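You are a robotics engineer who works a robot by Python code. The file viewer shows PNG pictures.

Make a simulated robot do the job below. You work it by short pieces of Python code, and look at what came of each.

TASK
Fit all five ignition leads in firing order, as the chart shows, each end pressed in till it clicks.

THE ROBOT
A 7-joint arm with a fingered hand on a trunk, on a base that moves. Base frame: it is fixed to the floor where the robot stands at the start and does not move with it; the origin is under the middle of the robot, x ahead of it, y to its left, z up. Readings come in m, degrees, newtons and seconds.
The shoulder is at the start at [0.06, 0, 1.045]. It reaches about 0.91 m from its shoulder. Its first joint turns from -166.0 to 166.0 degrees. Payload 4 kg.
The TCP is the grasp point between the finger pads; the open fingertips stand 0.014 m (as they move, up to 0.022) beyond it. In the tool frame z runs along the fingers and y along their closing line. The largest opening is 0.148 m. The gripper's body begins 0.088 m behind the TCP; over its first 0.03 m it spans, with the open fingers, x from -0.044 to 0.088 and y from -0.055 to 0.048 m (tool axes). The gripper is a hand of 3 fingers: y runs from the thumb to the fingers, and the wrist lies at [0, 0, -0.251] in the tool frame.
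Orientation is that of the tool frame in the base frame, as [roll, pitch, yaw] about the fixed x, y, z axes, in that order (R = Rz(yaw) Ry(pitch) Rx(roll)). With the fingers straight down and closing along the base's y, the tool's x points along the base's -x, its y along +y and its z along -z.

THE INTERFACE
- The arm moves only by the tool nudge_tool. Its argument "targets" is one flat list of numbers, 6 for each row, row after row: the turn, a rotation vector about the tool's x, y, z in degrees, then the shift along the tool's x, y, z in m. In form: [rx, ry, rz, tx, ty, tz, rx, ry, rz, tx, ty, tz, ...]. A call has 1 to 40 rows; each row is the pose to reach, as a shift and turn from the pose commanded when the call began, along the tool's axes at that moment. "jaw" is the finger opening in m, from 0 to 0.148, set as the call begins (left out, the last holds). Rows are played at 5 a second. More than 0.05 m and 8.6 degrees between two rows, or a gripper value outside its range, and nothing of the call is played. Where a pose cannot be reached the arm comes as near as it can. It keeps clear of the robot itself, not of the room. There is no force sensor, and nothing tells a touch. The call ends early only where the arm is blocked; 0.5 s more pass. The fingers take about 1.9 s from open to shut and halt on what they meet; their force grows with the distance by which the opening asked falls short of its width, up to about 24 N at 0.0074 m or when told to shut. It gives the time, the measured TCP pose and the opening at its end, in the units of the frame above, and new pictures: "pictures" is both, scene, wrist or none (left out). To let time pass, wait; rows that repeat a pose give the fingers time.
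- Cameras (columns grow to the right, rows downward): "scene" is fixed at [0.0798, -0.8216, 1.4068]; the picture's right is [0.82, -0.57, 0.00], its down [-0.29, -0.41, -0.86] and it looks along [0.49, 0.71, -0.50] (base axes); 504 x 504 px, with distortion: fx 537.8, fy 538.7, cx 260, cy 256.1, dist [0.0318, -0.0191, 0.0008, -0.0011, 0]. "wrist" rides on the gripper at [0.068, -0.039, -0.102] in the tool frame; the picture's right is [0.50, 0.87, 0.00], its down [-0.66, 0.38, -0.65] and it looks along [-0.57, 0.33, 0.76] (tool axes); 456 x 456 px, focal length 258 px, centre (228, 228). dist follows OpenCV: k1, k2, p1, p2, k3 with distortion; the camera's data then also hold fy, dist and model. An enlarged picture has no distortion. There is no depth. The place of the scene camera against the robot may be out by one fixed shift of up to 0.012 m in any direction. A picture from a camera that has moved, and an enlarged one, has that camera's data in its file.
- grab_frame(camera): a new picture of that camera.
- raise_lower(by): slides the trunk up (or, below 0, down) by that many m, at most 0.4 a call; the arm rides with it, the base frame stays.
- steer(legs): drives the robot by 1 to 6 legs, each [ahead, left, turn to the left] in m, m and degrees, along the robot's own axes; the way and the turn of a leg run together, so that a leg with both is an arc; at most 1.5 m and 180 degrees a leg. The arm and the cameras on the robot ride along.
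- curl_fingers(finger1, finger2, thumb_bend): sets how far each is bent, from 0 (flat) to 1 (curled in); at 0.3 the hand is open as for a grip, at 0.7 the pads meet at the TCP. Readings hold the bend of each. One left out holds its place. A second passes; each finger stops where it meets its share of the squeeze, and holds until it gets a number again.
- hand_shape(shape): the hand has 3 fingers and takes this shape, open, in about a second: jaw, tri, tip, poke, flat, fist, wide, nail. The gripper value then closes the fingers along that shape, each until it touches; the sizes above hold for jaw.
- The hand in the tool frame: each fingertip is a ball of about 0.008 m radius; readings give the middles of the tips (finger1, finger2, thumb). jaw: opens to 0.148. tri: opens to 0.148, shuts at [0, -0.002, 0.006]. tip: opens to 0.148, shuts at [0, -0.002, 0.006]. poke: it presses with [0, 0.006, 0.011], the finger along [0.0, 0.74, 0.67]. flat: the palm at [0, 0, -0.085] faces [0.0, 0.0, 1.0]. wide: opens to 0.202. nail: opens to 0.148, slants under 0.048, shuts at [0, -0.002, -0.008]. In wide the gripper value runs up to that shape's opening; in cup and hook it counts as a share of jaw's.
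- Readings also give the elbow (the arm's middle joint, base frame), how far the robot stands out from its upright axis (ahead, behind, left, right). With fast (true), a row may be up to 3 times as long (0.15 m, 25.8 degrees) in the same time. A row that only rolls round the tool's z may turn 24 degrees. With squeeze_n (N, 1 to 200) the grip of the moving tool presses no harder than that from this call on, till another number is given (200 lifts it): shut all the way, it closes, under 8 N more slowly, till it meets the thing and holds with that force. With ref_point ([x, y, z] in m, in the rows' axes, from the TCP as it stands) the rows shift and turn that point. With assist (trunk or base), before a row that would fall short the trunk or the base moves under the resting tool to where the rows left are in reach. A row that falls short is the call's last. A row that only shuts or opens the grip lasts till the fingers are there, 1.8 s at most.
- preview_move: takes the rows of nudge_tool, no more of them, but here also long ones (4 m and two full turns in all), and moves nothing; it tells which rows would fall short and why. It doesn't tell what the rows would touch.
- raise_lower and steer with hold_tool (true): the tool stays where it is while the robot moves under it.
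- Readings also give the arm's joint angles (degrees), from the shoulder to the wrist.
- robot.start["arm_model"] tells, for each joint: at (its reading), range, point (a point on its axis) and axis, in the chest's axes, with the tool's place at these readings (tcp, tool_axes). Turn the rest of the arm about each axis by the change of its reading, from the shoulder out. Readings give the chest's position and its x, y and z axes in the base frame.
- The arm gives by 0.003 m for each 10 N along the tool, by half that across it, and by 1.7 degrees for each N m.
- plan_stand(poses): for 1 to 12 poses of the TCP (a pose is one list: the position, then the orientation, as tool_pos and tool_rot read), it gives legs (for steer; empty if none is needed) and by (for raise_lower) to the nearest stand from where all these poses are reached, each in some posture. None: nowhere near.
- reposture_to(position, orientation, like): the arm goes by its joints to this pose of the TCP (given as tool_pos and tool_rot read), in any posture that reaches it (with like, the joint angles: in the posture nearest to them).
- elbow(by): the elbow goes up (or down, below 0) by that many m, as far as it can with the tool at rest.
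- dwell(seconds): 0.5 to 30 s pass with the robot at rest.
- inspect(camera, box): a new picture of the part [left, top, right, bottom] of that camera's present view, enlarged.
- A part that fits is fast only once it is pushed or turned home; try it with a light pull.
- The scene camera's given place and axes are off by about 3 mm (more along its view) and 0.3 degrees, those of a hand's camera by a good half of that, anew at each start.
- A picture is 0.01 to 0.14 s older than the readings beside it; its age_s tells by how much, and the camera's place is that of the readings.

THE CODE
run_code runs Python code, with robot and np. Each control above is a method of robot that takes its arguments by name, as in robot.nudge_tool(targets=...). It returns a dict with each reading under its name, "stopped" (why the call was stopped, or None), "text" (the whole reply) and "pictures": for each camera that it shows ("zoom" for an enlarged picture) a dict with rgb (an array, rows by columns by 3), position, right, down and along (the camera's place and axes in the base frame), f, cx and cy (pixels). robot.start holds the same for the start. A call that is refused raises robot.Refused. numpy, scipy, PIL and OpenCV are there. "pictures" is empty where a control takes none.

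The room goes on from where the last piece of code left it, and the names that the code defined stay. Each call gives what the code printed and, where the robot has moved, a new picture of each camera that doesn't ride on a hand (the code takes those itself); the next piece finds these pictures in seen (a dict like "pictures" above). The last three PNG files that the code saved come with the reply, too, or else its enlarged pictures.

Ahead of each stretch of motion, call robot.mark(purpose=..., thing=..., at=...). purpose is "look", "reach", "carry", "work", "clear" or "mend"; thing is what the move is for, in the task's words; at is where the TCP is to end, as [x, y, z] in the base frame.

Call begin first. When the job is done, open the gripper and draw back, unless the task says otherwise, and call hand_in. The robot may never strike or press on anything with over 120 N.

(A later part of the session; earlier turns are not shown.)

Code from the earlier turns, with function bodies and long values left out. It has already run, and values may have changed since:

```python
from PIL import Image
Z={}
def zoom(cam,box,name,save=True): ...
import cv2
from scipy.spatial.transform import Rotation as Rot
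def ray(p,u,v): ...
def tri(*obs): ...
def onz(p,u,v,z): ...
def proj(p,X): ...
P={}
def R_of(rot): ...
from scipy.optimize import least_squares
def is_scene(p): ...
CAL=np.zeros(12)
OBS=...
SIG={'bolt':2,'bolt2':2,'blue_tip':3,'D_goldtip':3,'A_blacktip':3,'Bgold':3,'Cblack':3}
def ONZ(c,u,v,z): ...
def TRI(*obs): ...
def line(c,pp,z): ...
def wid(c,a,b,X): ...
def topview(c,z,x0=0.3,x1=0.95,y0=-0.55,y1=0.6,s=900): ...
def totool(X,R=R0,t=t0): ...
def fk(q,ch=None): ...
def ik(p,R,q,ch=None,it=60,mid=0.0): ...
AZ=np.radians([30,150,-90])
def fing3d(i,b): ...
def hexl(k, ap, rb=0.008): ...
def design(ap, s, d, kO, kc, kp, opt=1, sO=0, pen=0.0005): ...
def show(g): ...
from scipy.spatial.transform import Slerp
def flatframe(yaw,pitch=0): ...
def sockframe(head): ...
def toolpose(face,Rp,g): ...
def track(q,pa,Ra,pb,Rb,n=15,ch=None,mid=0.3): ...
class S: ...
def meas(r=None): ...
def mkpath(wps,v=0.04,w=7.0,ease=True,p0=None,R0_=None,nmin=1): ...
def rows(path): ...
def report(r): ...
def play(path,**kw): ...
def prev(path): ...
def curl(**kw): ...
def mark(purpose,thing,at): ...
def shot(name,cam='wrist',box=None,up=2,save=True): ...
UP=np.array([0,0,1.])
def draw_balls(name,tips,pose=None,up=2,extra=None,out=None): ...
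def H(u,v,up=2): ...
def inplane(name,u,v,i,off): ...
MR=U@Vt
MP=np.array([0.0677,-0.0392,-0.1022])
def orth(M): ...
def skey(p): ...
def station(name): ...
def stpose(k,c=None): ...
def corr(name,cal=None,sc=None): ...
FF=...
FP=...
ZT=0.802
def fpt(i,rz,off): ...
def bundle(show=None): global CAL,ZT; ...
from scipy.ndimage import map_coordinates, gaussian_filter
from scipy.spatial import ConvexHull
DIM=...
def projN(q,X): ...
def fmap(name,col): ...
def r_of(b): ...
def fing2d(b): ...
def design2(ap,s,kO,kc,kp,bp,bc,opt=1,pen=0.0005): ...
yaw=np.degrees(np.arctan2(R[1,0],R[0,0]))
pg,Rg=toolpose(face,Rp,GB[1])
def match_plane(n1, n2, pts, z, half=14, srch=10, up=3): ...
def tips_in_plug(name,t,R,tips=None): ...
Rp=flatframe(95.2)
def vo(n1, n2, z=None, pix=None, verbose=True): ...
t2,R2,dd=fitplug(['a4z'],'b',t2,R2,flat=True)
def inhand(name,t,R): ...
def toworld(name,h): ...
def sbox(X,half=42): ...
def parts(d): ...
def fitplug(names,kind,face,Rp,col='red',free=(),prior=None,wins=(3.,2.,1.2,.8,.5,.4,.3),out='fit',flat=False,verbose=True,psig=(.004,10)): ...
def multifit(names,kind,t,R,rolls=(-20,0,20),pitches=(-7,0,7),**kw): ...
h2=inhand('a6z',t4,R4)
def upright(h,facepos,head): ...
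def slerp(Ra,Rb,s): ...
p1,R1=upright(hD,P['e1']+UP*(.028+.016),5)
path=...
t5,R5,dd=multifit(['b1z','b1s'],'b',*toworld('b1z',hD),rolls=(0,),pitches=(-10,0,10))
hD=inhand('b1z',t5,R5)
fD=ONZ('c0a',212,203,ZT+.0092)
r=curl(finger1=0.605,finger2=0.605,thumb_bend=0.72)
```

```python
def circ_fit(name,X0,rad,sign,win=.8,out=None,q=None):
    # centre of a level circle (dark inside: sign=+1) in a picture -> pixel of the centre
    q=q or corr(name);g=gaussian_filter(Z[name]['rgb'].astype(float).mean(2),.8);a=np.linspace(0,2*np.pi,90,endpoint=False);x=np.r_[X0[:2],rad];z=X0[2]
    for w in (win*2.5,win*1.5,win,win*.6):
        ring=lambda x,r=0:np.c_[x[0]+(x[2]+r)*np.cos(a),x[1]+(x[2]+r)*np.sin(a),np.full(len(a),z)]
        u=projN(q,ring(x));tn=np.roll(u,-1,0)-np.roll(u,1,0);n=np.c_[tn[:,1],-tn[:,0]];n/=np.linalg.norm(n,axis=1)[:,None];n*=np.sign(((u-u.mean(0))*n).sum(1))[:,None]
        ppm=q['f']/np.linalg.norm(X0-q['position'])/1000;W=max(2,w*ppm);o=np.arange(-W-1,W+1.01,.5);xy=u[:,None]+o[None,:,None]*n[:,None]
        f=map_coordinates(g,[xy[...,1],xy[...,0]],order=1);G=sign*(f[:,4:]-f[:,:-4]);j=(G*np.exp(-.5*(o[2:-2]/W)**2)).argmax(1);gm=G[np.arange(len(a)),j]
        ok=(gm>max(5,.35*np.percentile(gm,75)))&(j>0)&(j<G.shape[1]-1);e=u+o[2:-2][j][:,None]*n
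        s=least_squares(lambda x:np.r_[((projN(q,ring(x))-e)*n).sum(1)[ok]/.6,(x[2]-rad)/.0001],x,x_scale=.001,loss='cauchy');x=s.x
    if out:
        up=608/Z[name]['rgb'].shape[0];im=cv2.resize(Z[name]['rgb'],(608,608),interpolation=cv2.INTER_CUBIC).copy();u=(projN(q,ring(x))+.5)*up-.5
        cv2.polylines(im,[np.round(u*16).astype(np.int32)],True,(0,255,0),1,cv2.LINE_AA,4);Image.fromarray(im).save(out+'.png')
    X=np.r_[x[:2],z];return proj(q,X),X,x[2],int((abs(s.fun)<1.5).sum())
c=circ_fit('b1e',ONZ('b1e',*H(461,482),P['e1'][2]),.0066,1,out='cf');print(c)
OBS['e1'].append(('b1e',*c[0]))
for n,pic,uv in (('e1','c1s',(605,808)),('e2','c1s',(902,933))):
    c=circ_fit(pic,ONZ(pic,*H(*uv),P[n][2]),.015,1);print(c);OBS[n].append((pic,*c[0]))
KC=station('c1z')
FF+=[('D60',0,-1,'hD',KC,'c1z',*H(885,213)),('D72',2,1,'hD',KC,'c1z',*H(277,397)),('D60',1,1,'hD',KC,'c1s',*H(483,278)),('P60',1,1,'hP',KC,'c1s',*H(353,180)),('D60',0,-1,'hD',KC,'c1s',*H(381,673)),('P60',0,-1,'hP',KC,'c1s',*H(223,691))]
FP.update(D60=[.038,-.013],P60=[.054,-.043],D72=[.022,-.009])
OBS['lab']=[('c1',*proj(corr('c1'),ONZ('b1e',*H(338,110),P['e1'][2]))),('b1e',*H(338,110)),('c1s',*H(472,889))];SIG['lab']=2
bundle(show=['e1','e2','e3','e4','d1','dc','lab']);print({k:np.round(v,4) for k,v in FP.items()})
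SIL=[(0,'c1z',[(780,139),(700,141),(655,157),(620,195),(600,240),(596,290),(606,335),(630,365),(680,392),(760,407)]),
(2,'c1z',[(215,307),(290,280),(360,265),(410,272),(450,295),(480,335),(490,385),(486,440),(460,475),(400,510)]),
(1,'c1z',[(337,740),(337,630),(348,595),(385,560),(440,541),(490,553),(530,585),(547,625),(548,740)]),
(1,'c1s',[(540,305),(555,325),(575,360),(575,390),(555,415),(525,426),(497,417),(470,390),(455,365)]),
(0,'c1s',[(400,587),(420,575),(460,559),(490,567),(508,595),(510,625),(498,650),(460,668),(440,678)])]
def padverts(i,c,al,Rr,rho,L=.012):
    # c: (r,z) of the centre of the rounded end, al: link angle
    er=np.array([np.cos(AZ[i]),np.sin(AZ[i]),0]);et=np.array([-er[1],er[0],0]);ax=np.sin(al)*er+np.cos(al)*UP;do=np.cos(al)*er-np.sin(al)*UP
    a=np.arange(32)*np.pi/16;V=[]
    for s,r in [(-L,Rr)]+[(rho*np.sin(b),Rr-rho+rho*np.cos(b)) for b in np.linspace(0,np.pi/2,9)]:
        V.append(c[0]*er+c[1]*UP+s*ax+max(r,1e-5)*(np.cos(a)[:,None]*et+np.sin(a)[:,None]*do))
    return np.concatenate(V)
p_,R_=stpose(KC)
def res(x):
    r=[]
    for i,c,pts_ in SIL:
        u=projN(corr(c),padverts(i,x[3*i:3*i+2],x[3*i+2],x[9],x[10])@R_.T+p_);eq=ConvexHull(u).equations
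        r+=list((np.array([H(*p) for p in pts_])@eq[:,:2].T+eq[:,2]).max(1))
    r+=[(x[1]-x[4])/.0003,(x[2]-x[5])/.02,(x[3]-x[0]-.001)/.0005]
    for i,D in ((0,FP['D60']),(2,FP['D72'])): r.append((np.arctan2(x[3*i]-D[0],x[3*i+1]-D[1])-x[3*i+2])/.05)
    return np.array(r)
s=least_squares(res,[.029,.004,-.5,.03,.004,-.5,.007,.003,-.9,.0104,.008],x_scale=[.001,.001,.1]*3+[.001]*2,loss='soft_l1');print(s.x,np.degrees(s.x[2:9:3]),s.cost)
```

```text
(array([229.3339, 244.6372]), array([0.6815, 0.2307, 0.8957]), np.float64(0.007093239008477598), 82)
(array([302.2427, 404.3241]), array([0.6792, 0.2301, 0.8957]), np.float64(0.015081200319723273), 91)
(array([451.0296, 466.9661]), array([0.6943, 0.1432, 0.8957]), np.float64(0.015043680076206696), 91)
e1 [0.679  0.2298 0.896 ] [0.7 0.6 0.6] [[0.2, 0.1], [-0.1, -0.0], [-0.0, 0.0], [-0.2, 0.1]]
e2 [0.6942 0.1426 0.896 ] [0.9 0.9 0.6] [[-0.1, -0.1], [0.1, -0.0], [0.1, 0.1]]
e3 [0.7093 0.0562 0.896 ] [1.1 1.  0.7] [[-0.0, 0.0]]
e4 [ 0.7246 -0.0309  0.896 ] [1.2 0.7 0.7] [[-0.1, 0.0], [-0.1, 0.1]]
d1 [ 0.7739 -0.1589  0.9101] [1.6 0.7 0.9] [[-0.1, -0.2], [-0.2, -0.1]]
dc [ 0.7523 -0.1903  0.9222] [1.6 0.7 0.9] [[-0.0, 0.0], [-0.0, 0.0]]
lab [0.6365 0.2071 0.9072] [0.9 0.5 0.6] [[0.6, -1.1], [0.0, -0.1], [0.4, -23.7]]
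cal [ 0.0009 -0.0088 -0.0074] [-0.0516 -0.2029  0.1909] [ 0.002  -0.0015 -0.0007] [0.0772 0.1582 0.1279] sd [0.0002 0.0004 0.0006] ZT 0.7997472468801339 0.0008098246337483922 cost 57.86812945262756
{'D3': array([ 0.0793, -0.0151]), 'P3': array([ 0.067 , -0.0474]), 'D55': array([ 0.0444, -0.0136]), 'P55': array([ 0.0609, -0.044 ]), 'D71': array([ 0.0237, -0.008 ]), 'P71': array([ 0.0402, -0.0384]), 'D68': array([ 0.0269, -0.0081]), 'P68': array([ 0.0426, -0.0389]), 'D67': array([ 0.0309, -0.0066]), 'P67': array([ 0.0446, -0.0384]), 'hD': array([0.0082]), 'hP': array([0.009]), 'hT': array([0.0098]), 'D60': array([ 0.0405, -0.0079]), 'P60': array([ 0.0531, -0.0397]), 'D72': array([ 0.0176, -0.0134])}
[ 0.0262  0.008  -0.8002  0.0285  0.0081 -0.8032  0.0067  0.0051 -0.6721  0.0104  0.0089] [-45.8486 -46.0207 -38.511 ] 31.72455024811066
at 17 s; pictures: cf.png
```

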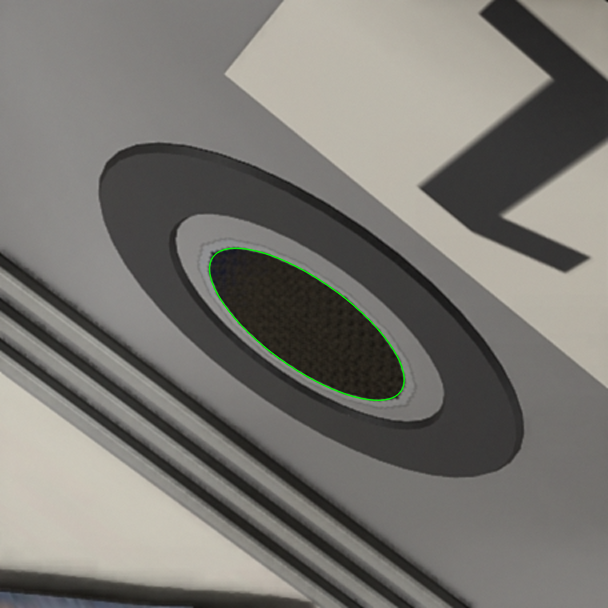

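```python
del OBS['lab'];bundle(show=['e1'])
RS=.0103
def design5(ap,theta,s,clear=.0002):
    th=np.radians(theta);kk=RS+clear-ap;Rc=ap/np.cos(np.pi/6)
    v=Rc+np.sqrt(RS**2-kk**2);rs=v/np.cos(np.pi/6)
    z=np.array([np.cos(th),0,-np.sin(th)]);u=np.array([np.sin(th),0,np.cos(th)]);R=np.c_[np.cross(-u,z),-u,z]
    t=np.array([-s,0,kk])-R@np.array([0,rs/2,.007])
    uT=(ap+RS+.0003-kk)/np.cos(th);rT=uT-rs/2
    return dict(R=R,t=t,rs=rs,rT=rT,fT=-s+uT*np.sin(th),ap=ap)
G5={'b':design5(.0092,38,.0235),'g':design5(.007,38,.0235)};print(G5)
def spheres(tips):
    out=[]
    for i,f in enumerate(tips):
        er=np.array([np.cos(AZ[i]),np.sin(AZ[i]),0]);out.append(er*(er@np.array(f)+(.0025 if i==2 else .0015))+UP*(f[2]+.001))
    return np.array(out)
def show_tips(name,t,R,tips):
    p,Rt=stpose(station(name));T=(p+spheres(tips)@Rt.T-t)@R*1000;print('pad centres in plug frame mm',np.round(T,1).tolist());return T
tD,RD,_=fitplug(['c0a'],'b',ONZ('c0a',212,203,ZT+.0092),flatframe(88),flat=True,out='fit0',wins=(4,3,2,1.5,1,.8),psig=(.01,10))
yaw=np.degrees(np.arctan2(RD[1,0],RD[0,0]));Rp=flatframe(yaw);pg,Rg=toolpose(tD,Rp,G5['b'])
S.p,S.R=stpose(KC)
path=mkpath([(np.array([.61,.35,.955]),slerp(S.R,Rg,.55)),(pg+.032*UP,Rg)],v=.035,w=7.5)
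prev(path);print(pg)
```

```text
Traceback (most recent call last):
  File "code35", line 2, in <module>
    del OBS['lab'];bundle(show=['e1'])
                   ~~~~~~^^^^^^^^^^^^^
  File "code22", line 78, in bundle
    s=least_squares(res,x0,x_scale=0.001,loss='soft_l1',f_scale=2,max_nfev=25)
  File "code22", line 63, in res
    p,R=stpose(k,sc[k]);e=proj(cam(c),p+R@fpt(i,fp[f],sd*fp[h][0]))-[u,v];r+=list(e/(1.2 if is_scene(Z[c]) else 2.0))
                 ~~^^^
KeyError: (np.float64(0.5491), np.float64(0.184), np.float64(0.9488), np.float64(0.8777), np.float64(0.4536), np.float64(0.1545))
at 17 s; pictures: none, as the robot has not moved
```

```python
OBS['e1'].append(('c1',*circ_fit('c1',P['e1'],.0071,1)[0]))
bundle(show=['e1'])
RS=.0103
def design5(ap,theta,s,clear=.0002):
    th=np.radians(theta);kk=RS+clear-ap;Rc=ap/np.cos(np.pi/6)
    v=Rc+np.sqrt(RS**2-kk**2);rs=v/np.cos(np.pi/6)
    z=np.array([np.cos(th),0,-np.sin(th)]);u=np.array([np.sin(th),0,np.cos(th)]);R=np.c_[np.cross(-u,z),-u,z]
    t=np.array([-s,0,kk])-R@np.array([0,rs/2,.007])
    uT=(ap+RS+.0003-kk)/np.cos(th);rT=uT-rs/2
    return dict(R=R,t=t,rs=rs,rT=rT,fT=-s+uT*np.sin(th),ap=ap)
G5={'b':design5(.0092,38,.0235),'g':design5(.007,38,.0235)};print(G5)
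def spheres(tips):
    out=[]
    for i,f in enumerate(tips):
        er=np.array([np.cos(AZ[i]),np.sin(AZ[i]),0]);out.append(er*(er@np.array(f)+(.0025 if i==2 else .0015))+UP*(f[2]+.001))
    return np.array(out)
def show_tips(name,t,R,tips):
    p,Rt=stpose(station(name));T=(p+spheres(tips)@Rt.T-t)@R*1000;print('pad centres in plug frame mm',np.round(T,1).tolist());return T
tD,RD,_=fitplug(['c0a'],'b',ONZ('c0a',212,203,ZT+.0092),flatframe(88),flat=True,out='fit0',wins=(4,3,2,1.5,1,.8),psig=(.01,10))
yaw=np.degrees(np.arctan2(RD[1,0],RD[0,0]));Rp=flatframe(yaw);pg,Rg=toolpose(tD,Rp,G5['b'])
S.p,S.R=stpose(KC)
path=mkpath([(np.array([.61,.35,.955]),slerp(S.R,Rg,.55)),(pg+.032*UP,Rg)],v=.035,w=7.5)
prev(path);print(pg)
```

```text
e1 [0.6787 0.2295 0.8963] [0.7 0.5 0.6] [[0.2, -0.2], [-0.1, 0.1], [-0.0, -0.0], [-0.2, -0.3], [0.3, -0.3]]
cal [ 0.001  -0.0082 -0.0078] [-0.045  -0.198   0.1896] [ 0.002  -0.0016 -0.0005] [0.081  0.1676 0.1315] sd [0.0002 0.0004 0.0006] ZT 0.7997337830616422 0.0008092475023779977 cost 27.488976646546746
{'b': {'R': array([[ 0.    , -0.6157,  0.788 ],
       [-1.    , -0.    ,  0.    ],
       [ 0.    , -0.788 , -0.6157]]), 't': array([-0.0216,  0.    ,  0.0151]), 'rs': np.float64(0.024064971629668766), 'rT': np.float64(0.01144435116400833), 'fT': np.float64(-0.009046215909625725), 'ap': 0.0092}, 'g': {'R': array([[ 0.    , -0.6157,  0.788 ],
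       [-1.    , -0.    ,  0.    ],
       [ 0.    , -0.788 , -0.6157]]), 't': array([-0.0227,  0.    ,  0.0159]), 'rs': np.float64(0.020519038496620984), 'rT': np.float64(0.007633637584212871), 'fT': np.float64(-0.012483872666255284), 'ap': 0.007}}
face [0.5782 0.4539 0.809 ] axis [ 0.0294  0.9996 -0.    ] yaw 88.3 {} inl [(56, 70)] score 55.3 scene off [0. 0.]
21 rows: every row is in reach
fingertips at the last pose, as now bent (base frame): [[0.6, 0.426, 0.841], [0.555, 0.428, 0.841], [0.578, 0.436, 0.856]]
[0.5775 0.4323 0.8241]
at 17 s; pictures: scene, fit0.png
```

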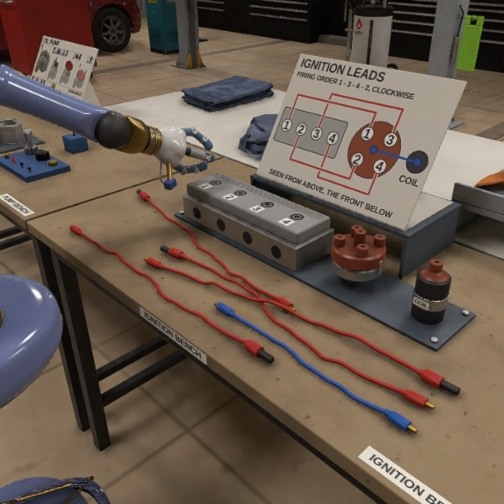

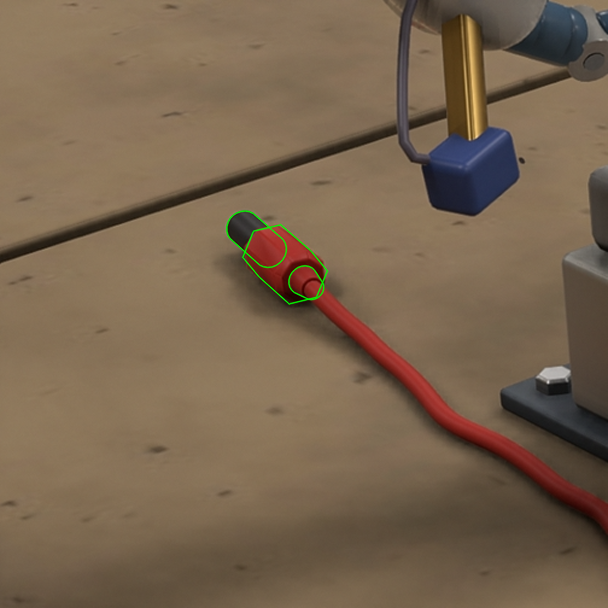

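```python
G5={'b':design5(.0092,35,.024),'g':design5(.007,35,.0235)}
ey=P['e1']-P['e4'];ey[2]=0;ey/=np.linalg.norm(ey);ex=np.array([ey[1],-ey[0],0]);RIG=np.c_[ex,ey,UP];O_=np.r_[P['e4'][:2],0]
rig=lambda X:(np.array(X)-O_)@RIG
print('rig heading',np.degrees(np.arctan2(ex[1],ex[0])))
for uv in [(47,93),(135,65),(447,188),(356,230)]: print('cover',rig(ONZ('engine',*uv,.896)))
print('block foot',rig(ONZ('engine',351,339,.808)),rig(ONZ('engine',38,180,.808)))
Xf=ONZ('engine',351,339,.808)
for z in (.86,.865,.87,.875): print(z,proj(corr('engine'),np.r_[Xf[:2],z]))
Xs=ONZ('dist',255,218,.80);print('stand foot',rig(Xs),[ (z,proj(corr('dist'),np.r_[Xs[:2],z])) for z in (.87,.88,.89)])
Xc=ONZ('dist',334,322,.808);print('coil foot',Xc,rig(Xc))
for z in (.91,.92,.93,.94): print(z,ONZ('dist',361,168.5,z),rig(ONZ('dist',361,168.5,z)))
print({k:rig(P[k]) for k in ('d1','d2','d3','d4','dc','e1','e2','e3')})
print('chart', [rig(ONZ('chart',*uv,.885)) for uv in [(15,294),(356,422)]])
```

```text
rig heading 9.877814759759236
cover [-0.0512  0.3104  0.896 ]
cover [0.0446 0.3058 0.896 ]
cover [ 0.0478 -0.05    0.896 ]
cover [-0.0509 -0.047   0.896 ]
block foot [-0.0561 -0.0503  0.808 ] [-0.055   0.3289  0.808 ]
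0.86 [353.0613 277.9316]
0.865 [353.2648 271.9042]
0.87 [353.4692 265.8488]
0.875 [353.6745 259.765 ]
stand foot [ 0.0856 -0.2135  0.8   ] [(0.87, array([268.3444, 129.8641])), (0.88, array([270.323 , 116.7954])), (0.89, array([272.3206, 103.602 ]))]
coil foot [ 0.7853 -0.3451  0.808 ] [ 0.0064 -0.3199  0.808 ]
0.91 [ 0.7969 -0.3359  0.91  ] [ 0.0194 -0.3128  0.91  ]
0.92 [ 0.7822 -0.346   0.92  ] [ 0.0032 -0.3202  0.92  ]
0.93 [ 0.7676 -0.3561  0.93  ] [-0.0129 -0.3276  0.93  ]
0.94 [ 0.7529 -0.3662  0.94  ] [-0.0291 -0.3351  0.94  ]
{'d1': array([ 0.0267, -0.1345,  0.9102]), 'd2': array([-0.0272, -0.1344,  0.9103]), 'd3': array([ 0.027 , -0.1887,  0.9102]), 'd4': array([-0.0274, -0.1886,  0.9103]), 'dc': array([-0.    , -0.1616,  0.9223]), 'e1': array([-0.    ,  0.2645,  0.8963]), 'e2': array([-0.0002,  0.1759,  0.8963]), 'e3': array([-0.0001,  0.0882,  0.8963])}
chart [array([0.1293, 0.2552, 0.885 ]), array([ 0.1305, -0.1824,  0.885 ])]
at 17 s; pictures: none, as the robot has not moved
```

```python
P['coil']=ONZ('dist',361,168.5,.9223)
PLUGGED={}
def sd_box(X,lo,hi):
    d=np.maximum(np.array(lo)-X,X-np.array(hi));return np.linalg.norm(np.maximum(d,0),axis=1)+np.minimum(d.max(1),0)
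def sd_cyl(X,c,r,top):
    d=np.c_[np.linalg.norm(X[:,:2]-c[:2],axis=1)-r,X[:,2]-top];return np.linalg.norm(np.maximum(d,0),axis=1)+np.minimum(d.max(1),0)
def obstacles(W):
    X=rig(W);o={'bench':sd_box(X,[-.345,-2,0],[.5,2,ZT]),'plate':sd_box(X,[-.072,-.385,0],[.075,.35,.808]),'block':sd_box(X,[-.058,-.056,0],[.058,.327,.865]),'cover':sd_box(X,[-.052,-.05,0],[.052,.314,.8965]),
     'cap':sd_cyl(X,rig(P['dc']),.053,.894),'coilbody':sd_cyl(X,rig(P['coil']),.031,.9),'stand':sd_box(X,[.085,-.215,0],[.3,.29,.886])}
    ch=(.125+(X[:,2]-.885)*.35-X[:,0])*.94;o['chart']=np.maximum(ch,np.maximum(X[:,2]-1.17,np.maximum(-.19-X[:,1],X[:,1]-.27)))
    for k in ('d1','d2','d3','d4','dc','coil'): o[k]=sd_cyl(X,rig(P[k]),.0115,P[k][2])
    for k,kind in PLUGGED.items(): o['plug '+k]=sd_cyl(X,rig(P[k]),.0107 if kind=='b' else .0082,P[k][2]+.034);o['lead '+k]=sd_cyl(X,rig(P[k]),.005,P[k][2]+.06)
    return o
def handmodel(rs):
    C=[];N=[]
    for i in range(3):
        r=rs[i];D=[np.interp(r,[.007,.0115,.028,.037,.083],[.021,.026,.0405,.047,.079]),-.012 if i==2 else -.008];Pp=[np.interp(r,[.007,.0115,.028,.037,.083],[.038,.042,.053,.06,.067]),-.04]
        J=np.array([[r,.007],D,Pp,[.0372,-.0945]]);er=np.array([np.cos(AZ[i]),np.sin(AZ[i]),0])
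        for j,(rad,n) in enumerate([(RS,4),(.0098,5),(.0112,7)]):
            for s in np.linspace(0,1,n): a=J[j]*(1-s)+J[j+1]*s;C.append([*(er*a[0]+UP*a[1]),rad]);N.append('f%d.%d'%(i+1,j))
        C.append([*(er*.028+UP*-.108),.026]);N.append('palm')
    for z,rad in [(-.125,.04),(-.16,.04),(-.19,.04),(-.22,.045),(-.251,.05)]: C.append([0,0,z,rad]);N.append('wrist')
    C.append([*(MP-MR[:,2]*.01),.024]);N.append('camera')
    return np.array(C),N
def clearance(path,rs,skip=(),n=4,extra=None):
    C,N=handmodel(rs)
    if extra is not None: C=np.r_[C,extra];N=N+['held']*len(extra)
    best={}
    for ri,(p,R) in enumerate(path):
        for k,d in obstacles(C[:,:3]@R.T+p).items():
            if k in skip: continue
            d=d-C[:,3];j=d.argmin()
            if k not in best or d[j]<best[k][0]: best[k]=(d[j],N[j],ri)
    print('clearance',[(k,round(v[0]*1000,1),v[1],v[2]) for k,v in sorted(best.items(),key=lambda kv:kv[1][0])[:n]])
pg,Rg=toolpose(tD,Rp,G5['b'])
path=mkpath([(np.array([.60,.36,.95]),slerp(S.R,Rg,.6)),(pg+.028*UP,Rg)],v=.035,w=7.5)
clearance(path,[.028,.028,.0105]);clearance([(pg,Rg)],[.028,.028,.0105])
```

```text
clearance [('cover', np.float64(19.1), 'f1.0', 3), ('bench', np.float64(26.7), 'f1.0', 20), ('block', np.float64(38.6), 'palm', 18), ('plate', np.float64(73.4), 'f1.2', 18)]
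clearance [('bench', np.float64(-1.3), 'f1.0', 0), ('cover', np.float64(18.1), 'wrist', 0), ('block', np.float64(25.9), 'wrist', 0), ('plate', np.float64(47.5), 'palm', 0)]
at 17 s; pictures: none, as the robot has not moved
```

```python
mark('mend','spark-plug end of lead 1',pg)
r=curl(finger1=0.613,finger2=0.613,thumb_bend=0.695)
r=play(path,squeeze_n=8)
print(r['fingertips'])
def wbox(X,half=76):
    p,R=meas();q=dict(position=p+R@(MP+MR@CAL[6:9]),f=257.7,cx=228,cy=228);q['right'],q['down'],q['along']=(R@MR).T
    u=np.clip(np.round(proj(q,X)),half,456-half);return [u[0]-half,u[1]-half,u[0]+half,u[1]+half]
shot('d1');shot('d1z',box=wbox(tD-.003*RD[:,0]),save=False);shot('d1s',cam='scene',box=sbox(tD),save=False)
t1,R1,_=fitplug(['d1z'],'b',tD,Rp,flat=True,wins=(5,4,3,2,1.2,.8,.5,.3),psig=(.01,10))
show_tips('d1z',t1,R1,r['fingertips'])
```

```text
t 18.2 stopped None tcp [0.6655 0.2401 0.9602] err mm [ 0.5  0.3 -1.1] rot err [ 0.02 -0.04 -0.02] q [-78.3, 58.6, -68.2, 109.7, -24.0, -21.1, -17.5] bend [0.61, 0.61, 0.69] chest z 1.0445
tips [[0.0204, 0.0127, 0.0058], [-0.0204, 0.0118, 0.006], [-0.0005, -0.01, 0.0066]] opening 0.0159
t 22.8 stopped None tcp [0.5771 0.4294 0.8529] err mm [-0.4 -1.7  0.7] rot err [ 0.1  -0.1  -0.02] q [-61.5, 100.0, -94.2, 77.3, -24.7, -102.2, -96.4] bend [0.61, 0.61, 0.69] chest z 1.0481
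[[0.0204, 0.0127, 0.0058], [-0.0204, 0.0118, 0.006], [-0.0005, -0.01, 0.0066]]
face [0.5768 0.4519 0.809 ] axis [ 0.033   0.9994 -0.0035] yaw 88.1 {} inl [(107, 124)] score 104.6 scene off [0. 0.]
pad centres in plug frame mm [[-24.4, -23.1, 29.3], [-24.2, 20.7, 29.5], [-9.4, -1.0, 49.7]]
at 23 s; pictures: scene, d1.png, fit.png
```

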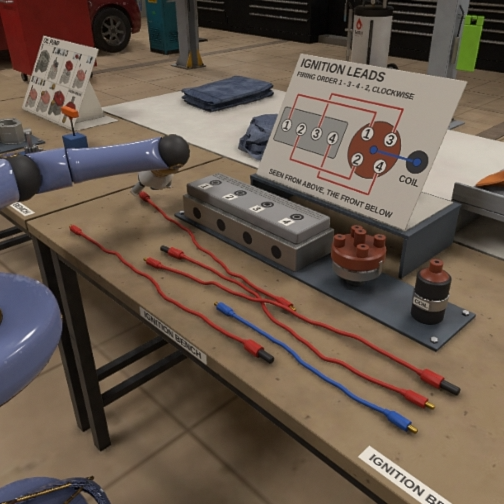

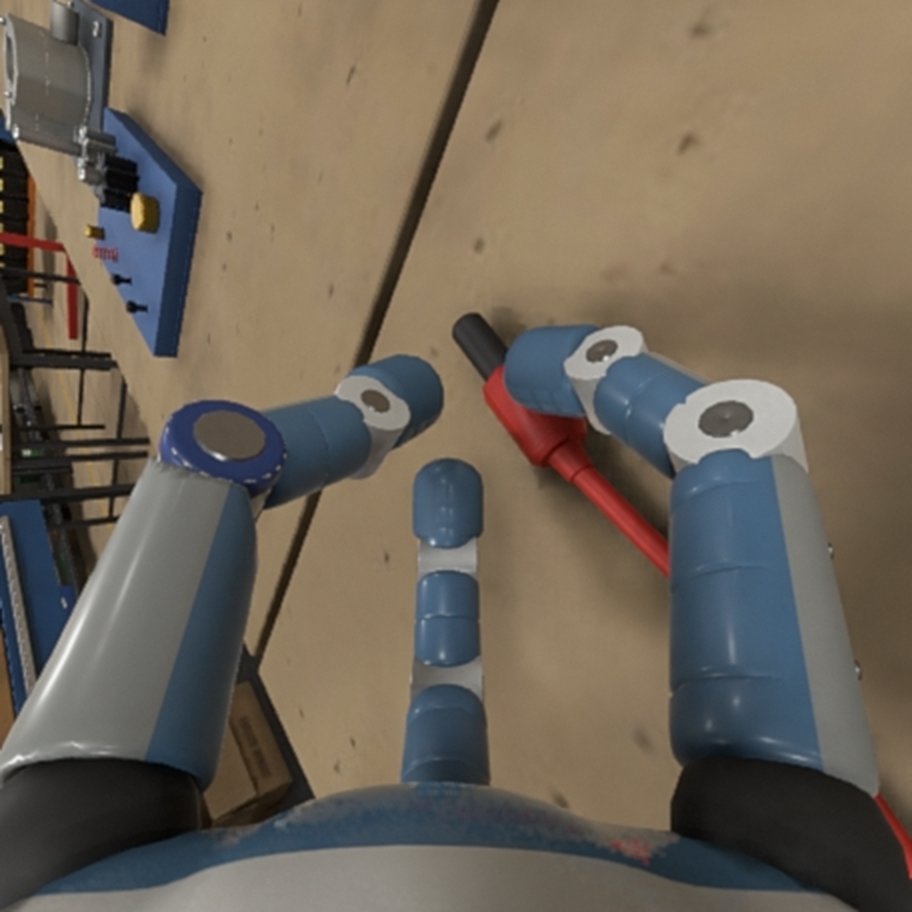

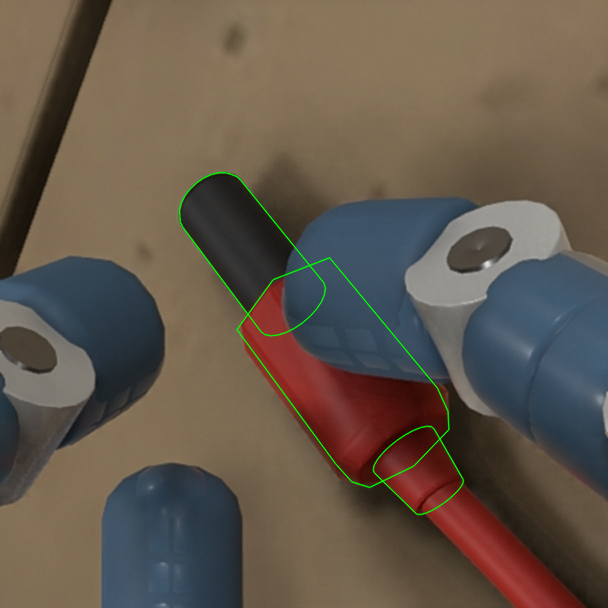

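```python
print(S.last['text'])
pr=lambda t,R:[((t+R@[-.014,0,0])[2]-ZT-.0094)/.0005,R[2,0]/np.radians(1)]
t1,R1,_=multifit(['d1z','c0a'],'b',t1,R1,rolls=(-20,-10,0,10,20),pitches=(0,),prior=pr)
print(np.degrees(np.arcsin(R1[2,1])))
show_tips('d1z',t1,flatframe(np.degrees(np.arctan2(R1[1,0],R1[0,0]))),S.last['fingertips'])
Image.fromarray(Z['d1z']['rgb']).resize((912,912),Image.LANCZOS).save('d1z.png')
```

```text
t: 22.8
tool_pos: [0.5771, 0.4294, 0.8529]
tool_rot: [-124.9, -0.1, -1.7]
opening: 0.0159
shape: fingers
bend: [0.61, 0.61, 0.69]
fingertips: [[0.0204, 0.0127, 0.0058], [-0.0204, 0.0118, 0.006], [-0.0005, -0.01, 0.0066]]
joint angles: [-61.5, 100.0, -94.2, 77.3, -24.7, -102.2, -96.4]
elbow: [0.2517, 0.2727, 0.9902]
joints allow a turn about the tool's z of: [290.0, -90.0]
trunk travel left (down, up): [-0.48, 0.11]
robot x, y, heading: [0.0009, 0.0009, 0.0]
stands out: [0.67, 0.285, 0.451, 0.261]
chest position: [0.001, 0.0003, 1.0481]
chest axes: [[1.0, 0.0, -0.0001], [0.0, 1.0, -0.0002], [0.0001, 0.0002, 1.0]]
alts [(177, [-15.0, 0.0, 0.0]), (177, [-15.9, -0.1, -0.0]), (177, [-15.9, -0.1, -0.0]), (174, [17.7, 0.1, 0.0]), (174, [17.8, 0.1, 0.0])]
face [0.5769 0.4516 0.8092] axis [ 0.0335  0.9994 -0.0011] yaw 88.1 {} inl [(123, 132), (68, 72)] score 176.9 scene off [ 0.3 -0.9]
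-16.132385745619498
pad centres in plug frame mm [[-24.0, -22.8, 29.3], [-23.9, 21.1, 29.3], [-9.0, -0.6, 49.5]]
at 23 s; pictures: fit.png, d1z.png
```

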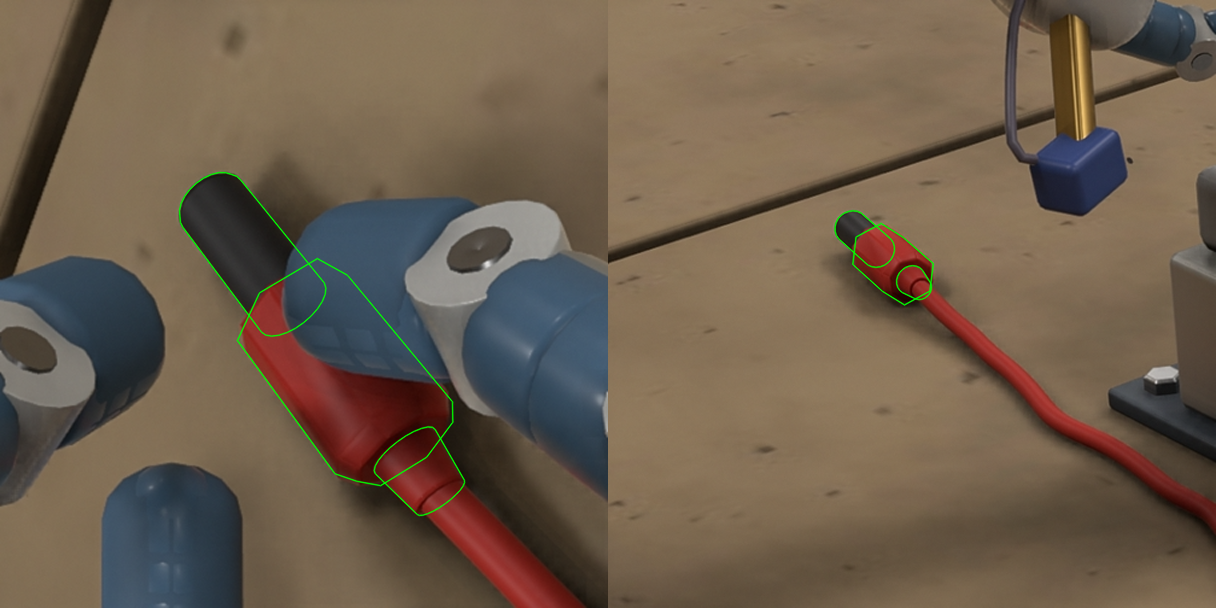

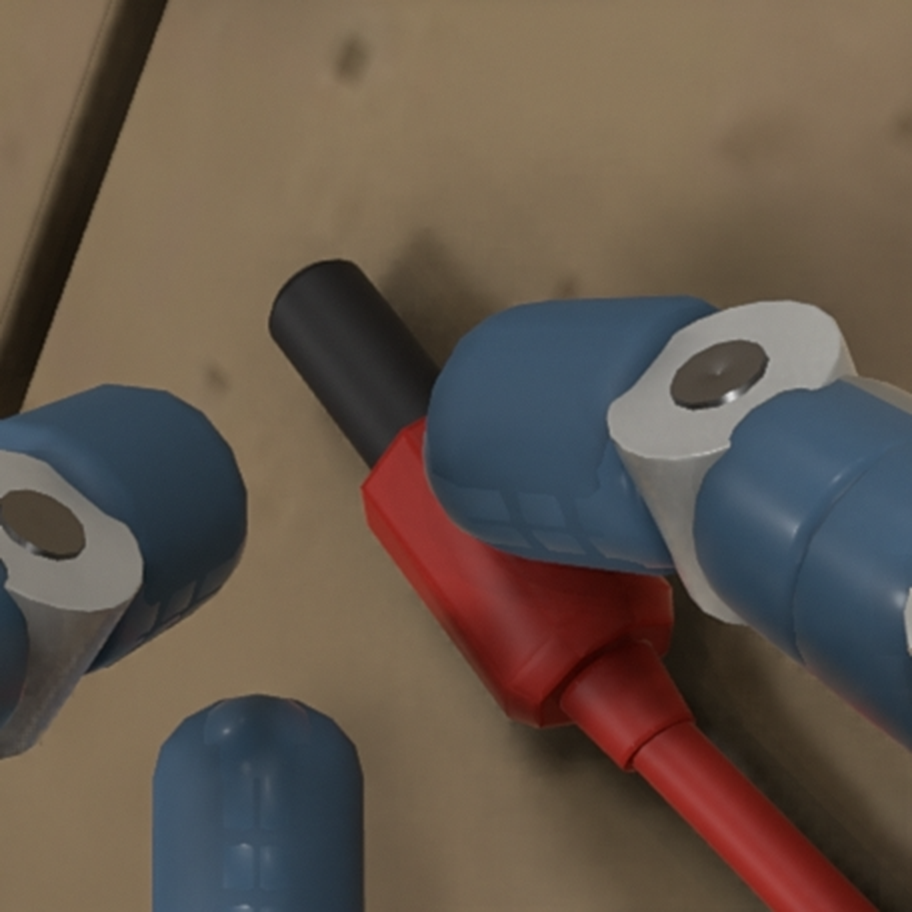

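```python
NS=8
def parts(d):
    a6=(np.arange(NS)+.5)*2*np.pi/NS if NS==8 else np.arange(NS)*2*np.pi/NS;a=np.arange(24)*np.pi/12;Rc=d['ap']/np.cos(np.pi/NS)
    ring=lambda x,r,a:np.c_[np.full(len(a),x),r*np.cos(a),r*np.sin(a)]
    body=np.r_[ring(0,Rc,a6),ring(-d['Lb']+d['ch'],Rc,a6),ring(-d['Lb'],Rc*d['cr'],a6)]
    c=d['cp'];pin=np.r_[ring(0,d['rp'],a),ring(d['Lp']-c,d['rp'],a),ring(d['Lp']-c*.4,d['rp']-c*.3,a),ring(d['Lp'],d['rp']-c,a)]
    rel=np.r_[ring(-d['Lb'],d['r1'],a),ring(-d['Lb']-d['Lr'],d['r2'],a)]
    return [body,pin,rel]
fr=('ap','Lb','ch','rp','Lp','cp','r1','r2','cr')
_,_,dd=fitplug(['a1z','a3z','a4z','a1s'],'b',t2,flatframe(95),free=fr,flat=True,out='fit0')
DIM['b'].update({k:float(dd[k]) for k in fr})
t1,R1,_=fitplug(['d1z','c0a'],'b',t1,flatframe(88.1),flat=True)
DIM['g'].update(ap=.0074,Lb=.0315,r1=.0055,r2=.0042,cr=.8)
_,_,dg=fitplug(['s_R'],'g',ONZ('s_R',173,431,ZT+.0075),flatframe(-79),col='blue',free=fr,flat=True,out='fit1')
_,_,dg=fitplug(['s_R'],'g',ONZ('s_R',275,291,ZT+.0075),flatframe(-74),free=fr,flat=True,out=None)
```

```text
face [0.5378 0.479  0.8094] axis [-0.082   0.9966 -0.0039] yaw 94.7 {'ap': 0.00975, 'Lb': 0.03127, 'ch': 0.00303, 'rp': 0.00648, 'Lp': 0.02858, 'cp': 0.00184, 'r1': 0.00559, 'r2': 0.00421, 'cr': 0.80953} inl [(197, 198), (168, 174), (191, 199), (70, 74)] score 580.7 scene off [ 0.1 -0.3]
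face [0.577  0.4513 0.8094] axis [ 0.0304  0.9995 -0.0079] yaw 88.3 {} inl [(137, 140), (70, 72)] score 194.1 scene off [ 0.1 -0.8]
face [ 0.554  -0.5073  0.8074] axis [ 0.1317 -0.9913  0.0001] yaw -82.4 {'ap': 0.00764, 'Lb': -1.04214, 'ch': -1.0718, 'rp': 0.00355, 'Lp': 0.01236, 'cp': 0.00149, 'r1': 0.02208, 'r2': 0.01866, 'cr': -5.37739} inl [(43, 58)] score 44.4 scene off [0. 0.]
face [ 0.6084 -0.4913  0.8077] axis [ 0.2578 -0.9662  0.0002] yaw -75.1 {'ap': 0.00795, 'Lb': 0.03095, 'ch': 0.00342, 'rp': 0.00336, 'Lp': 0.01331, 'cp': 0.00142, 'r1': 0.00542, 'r2': 0.00416, 'cr': 0.75263} inl [(146, 154)] score 138.0 scene off [0. 0.]
at 23 s; pictures: fit.png, fit1.png
```

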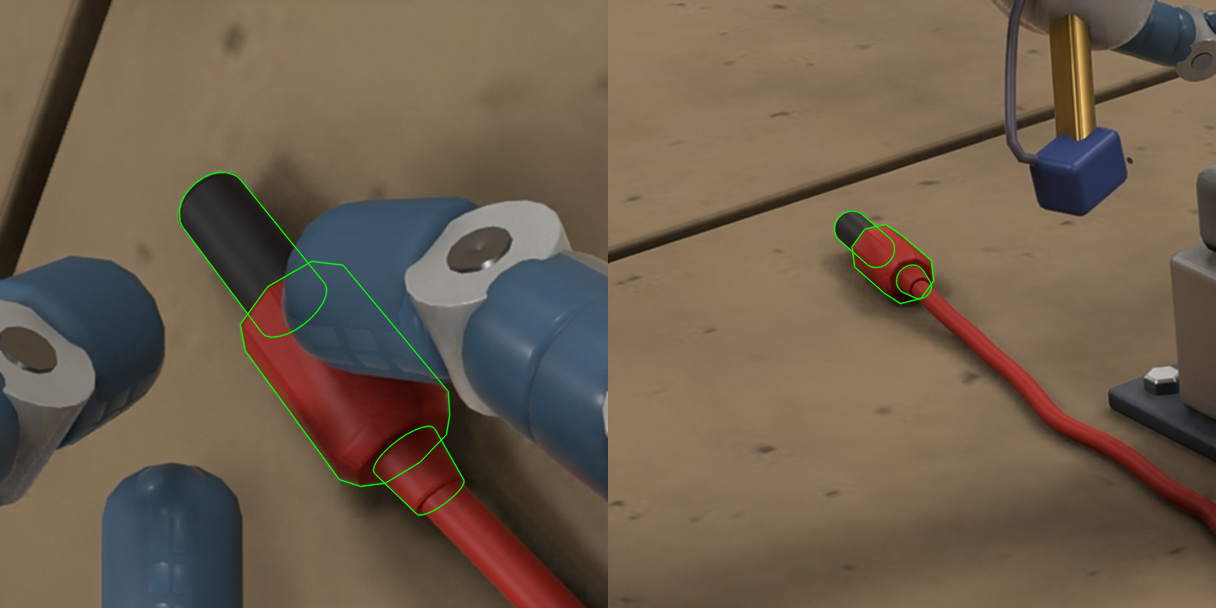

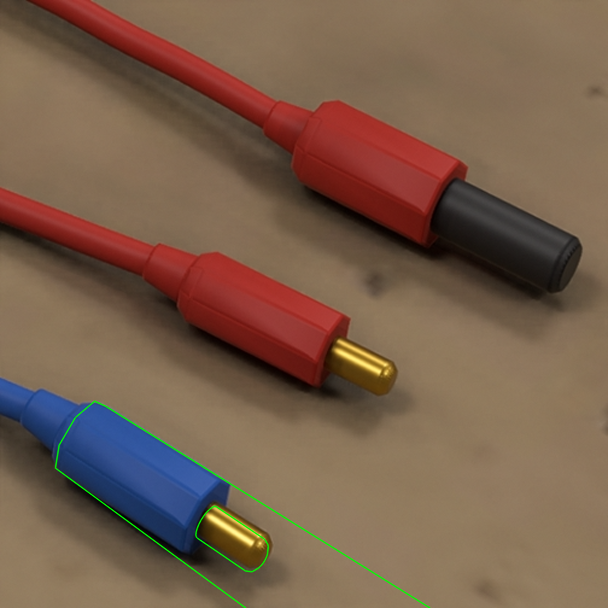

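```python
DIM['g'].update(ap=.00785,Lb=.0312,ch=.003,rp=.00345,Lp=.0133,cp=.0016,r1=.0055,r2=.0042,cr=.77)
def grasp_target(name,t,R,kind,tips,s=.0235,theta=35,press=.0003):
    Rp=flatframe(np.degrees(np.arctan2(R[1,0],R[0,0])));Rg=Rp@design5(.009,theta,s)['R']
    sp=spheres(tips);mid=(sp[0]+sp[1])/2
    c=t+Rp@np.array([-s,0,0]);c[2]=ZT+RS-press
    return c-Rg@mid,Rg
def rebase(name):
    S.p,S.R=stpose(station(name))
tips=S.last['fingertips']
pg,Rg=grasp_target('d1z',t1,R1,'b',tips)
print(stpose(station('d1z'))[0]-S.p);rebase('d1z')
mark('mend','spark-plug end of lead 1',pg)
r=play(mkpath([(pg+.008*UP,Rg),(pg,Rg)],v=.012,w=4))
shot('d2',save=False);shot('d2z',box=wbox(t1-.003*R1[:,0]),save=False)
pix=[(478,245),(493,130),(686,143),(703,28),(385,556),(645,737),(351,73),(560,798)]
vo('d1','d2',pix=pix);print('asked',(pg-stpose(station('d1'))[0])*1000)
t2,R2,_=fitplug(['d2z'],'b',t1,R1,flat=True)
show_tips('d2z',t2,R2,r['fingertips'])
```

```text
[-0.0007 -0.0018  0.0006]
t 24.2 stopped None tcp [0.5772 0.4285 0.8227] err mm [ 1.  -0.9 -1.4] rot err [ 0.1  -0.   -0.06] q [-61.5, 99.8, -89.2, 76.5, -26.7, -99.4, -100.4] bend [0.61, 0.61, 0.69] chest z 1.0462
vo 5 moved mm [ -0.3073  -0.7662 -30.1296] cost 0.5432238471207242
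asked [ -0.6584   0.1522 -28.7023]
face [0.577  0.4514 0.8094] axis [ 0.0282  0.9996 -0.0089] yaw 88.4 {} inl [(146, 147)] score 137.7 scene off [0. 0.]
pad centres in plug frame mm [[-24.6, -22.3, -1.4], [-24.2, 21.5, -1.2], [-9.6, -0.3, 19.1]]
at 24 s; pictures: scene, fit.png
```

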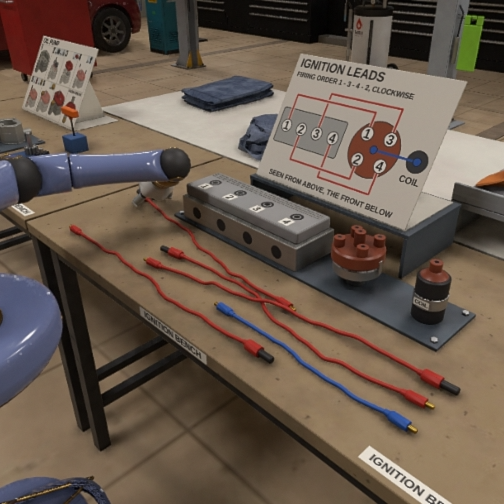

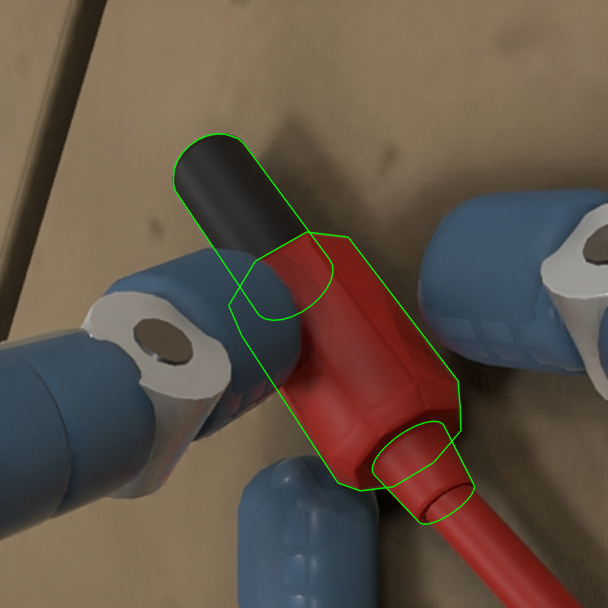

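```python
r=curl(finger1=0.72,finger2=0.72)
box=[140,130,292,282]
shot('d3',save=False);shot('d3z',box=box,save=False)
t3,R3,_=fitplug(['d3z'],'b',t2,R2,out='fit0');show_tips('d3z',t3,R3,r['fingertips']);h3=inhand('d3z',t3,R3)
mark('carry','spark-plug end of lead 1 to cylinder 1',P['e1']+.02*UP)
r=play(mkpath([(S.p+np.array([0,-.003,.045]),S.R)],v=0.016));print(r['fingertips'])
shot('d4',save=False);shot('d4z',box=box,save=False)
t4,R4,_=multifit(['d4z'],'b',*toworld('d4z',h3),rolls=(0,),pitches=(-10,0,10));show_tips('d4z',t4,R4,r['fingertips']);h4=inhand('d4z',t4,R4)
print(h3[0],h3[1][:,0],h4[0],h4[1][:,0])
```

```text
t 25.5 stopped None tcp [0.5772 0.4285 0.8226] err mm [ 1.  -0.9 -1.5] rot err [-0.   -0.1   0.04] q [-61.5, 99.8, -89.3, 76.5, -26.8, -99.4, -100.4] bend [0.64, 0.64, 0.69] chest z 1.0461
tips [[0.0153, 0.0079, 0.0082], [-0.0156, 0.0073, 0.0078], [-0.0005, -0.01, 0.0066]] opening 0.0099
face [0.578  0.4528 0.8105] axis [ 0.0206  0.9991 -0.0358] yaw 88.8 {} inl [(121, 123)] score 114.5 scene off [0. 0.]
pad centres in plug frame mm [[-21.5, -15.6, -1.7], [-21.6, 16.7, -0.5], [-10.9, -0.2, 18.0]]
t 27.0 stopped None tcp [0.5776 0.4253 0.8683] err mm [ 1.4 -1.1 -0.8] rot err [ 0.2  -0.11  0.04] q [-61.8, 96.0, -91.7, 78.5, -29.6, -102.3, -98.3] bend [0.64, 0.64, 0.68] chest z 1.0461
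[[0.0154, 0.0091, 0.0076], [-0.0156, 0.0073, 0.0078], [-0.0005, -0.01, 0.0066]]
alts [(117, [1.6, -3.3, -0.6]), (117, [1.6, -3.3, -0.6]), (116, [1.8, -3.4, -0.7])]
face [0.5785 0.4493 0.8565] axis [0.0305 0.9992 0.0246] yaw 88.3 {} inl [(122, 127)] score 117.3 scene off [0. 0.]
pad centres in plug frame mm [[-22.2, -16.6, -0.5], [-21.8, 16.3, -0.2], [-9.9, 0.1, 18.0]]
[ 0.0003 -0.0033  0.0265] [-0.0094 -0.5433  0.8395] [ 0.0002 -0.0038  0.0262] [ 0.0007 -0.5915  0.8063]
at 27 s; pictures: scene, fit0.png, fit.png
```

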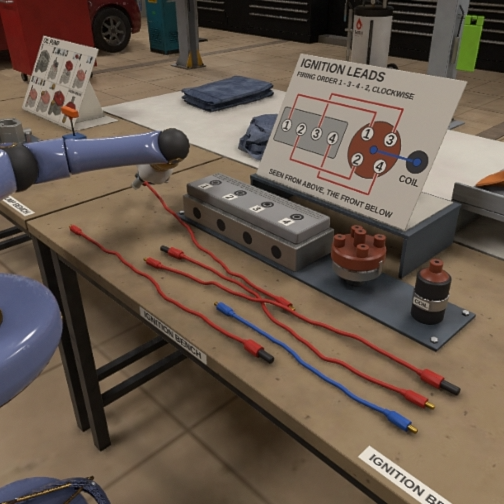

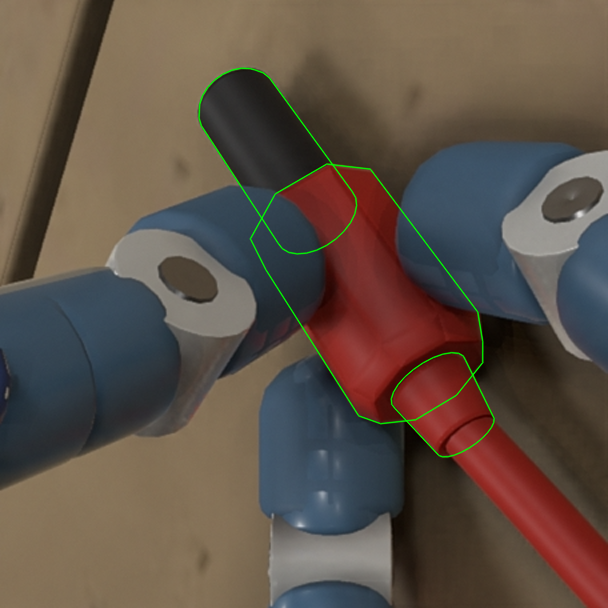

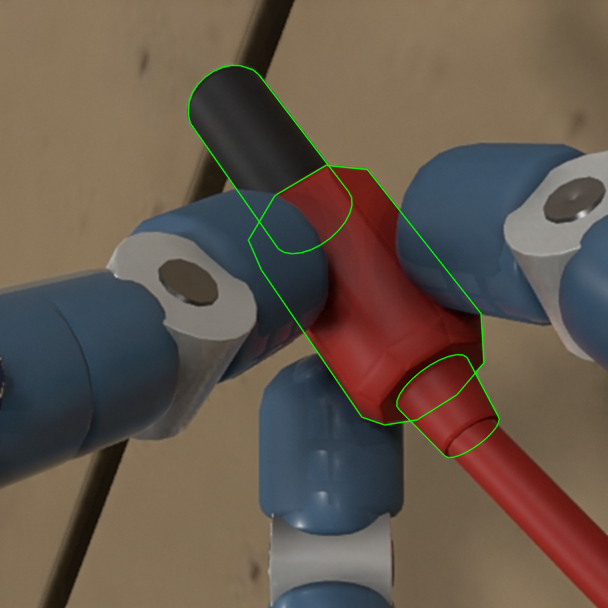

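```python
hD=h4
def held(h,kind):
    d=DIM[kind];return np.array([[*(h[0]+h[1][:,0]*s),r] for s,r in [(d['Lp']-d['rp'],d['rp']),(-.008,d['ap']),(-.024,d['ap'])]])
p1,R1=upright(hD,P['e1']+UP*(.0286+.012),10)
path=mkpath([(np.array([.60,.37,.965]),slerp(S.R,R1,.4)),(p1+np.array([-.012,.025,.025]),slerp(S.R,R1,.88)),(p1,R1)],v=.022,w=5.5)
RSH=[.02,.02,.012]
clearance(path,RSH,extra=held(hD,'b'));prev(path)
r=play(path);print(r['fingertips'],r['elbow'])
shot('e1w');shot('e1z',box=[120,95,300,275],save=False);shot('e1s',cam='scene',box=sbox(P['e1']+.025*UP),save=False)
t5,R5,dd=multifit(['e1z','e1s'],'b',*toworld('e1z',hD),rolls=(0,),pitches=(-10,0,10))
h5=inhand('e1z',t5,R5);print(h5[0],h5[1][:,0]);show_tips('e1z',t5,R5,r['fingertips'])
```

```text
clearance [('cover', np.float64(11.8), 'held', 24), ('block', np.float64(43.3), 'held', 24), ('bench', np.float64(53.3), 'f2.0', 0), ('stand', np.float64(83.3), 'held', 24)]
25 rows: would fall short: row 24, 25 (row 24: joint 5, 7 at its end (1 is at the shoulder); short by 0.011 m and 4.0 degrees; another posture of the arm reaches the last pose; with assist the robot looks for a place from which the rows are in reach)
fingertips at the last pose, as now bent (base frame): [[0.676, 0.245, 0.959], [0.681, 0.214, 0.958], [0.663, 0.227, 0.949]]
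t 33.5 stopped None tcp [0.6627 0.2384 0.9719] err mm [-3.8 11.2 11.6] rot err [ 2.32  3.12 -3.79] q [-44.1, 35.7, -28.7, 86.5, -162.7, -28.8, -173.2] bend [0.64, 0.64, 0.68] chest z 1.0463
[[0.0154, 0.0091, 0.0076], [-0.0159, 0.0072, 0.0074], [0.0001, -0.0089, 0.0051]] [0.2345, 0.1401, 1.3007]
alts [(186, [2.6, -1.8, -8.4]), (176, [2.2, -1.7, -8.3]), (103, [-5.5, -2.0, -6.8])]
face [0.6741 0.2429 0.9488] axis [-0.0954  0.1842 -0.9783] yaw 117.4 {} inl [(129, 135), (55, 63)] score 177.2 scene off [-0.2 -0.6]
[ 0.0027 -0.0032  0.0261] [ 0.1455 -0.6065  0.7817]
pad centres in plug frame mm [[-19.4, -17.1, 1.1], [-24.2, 15.7, 0.4], [-11.0, 1.7, 18.7]]
at 34 s; pictures: scene, e1w.png, fit.png
```

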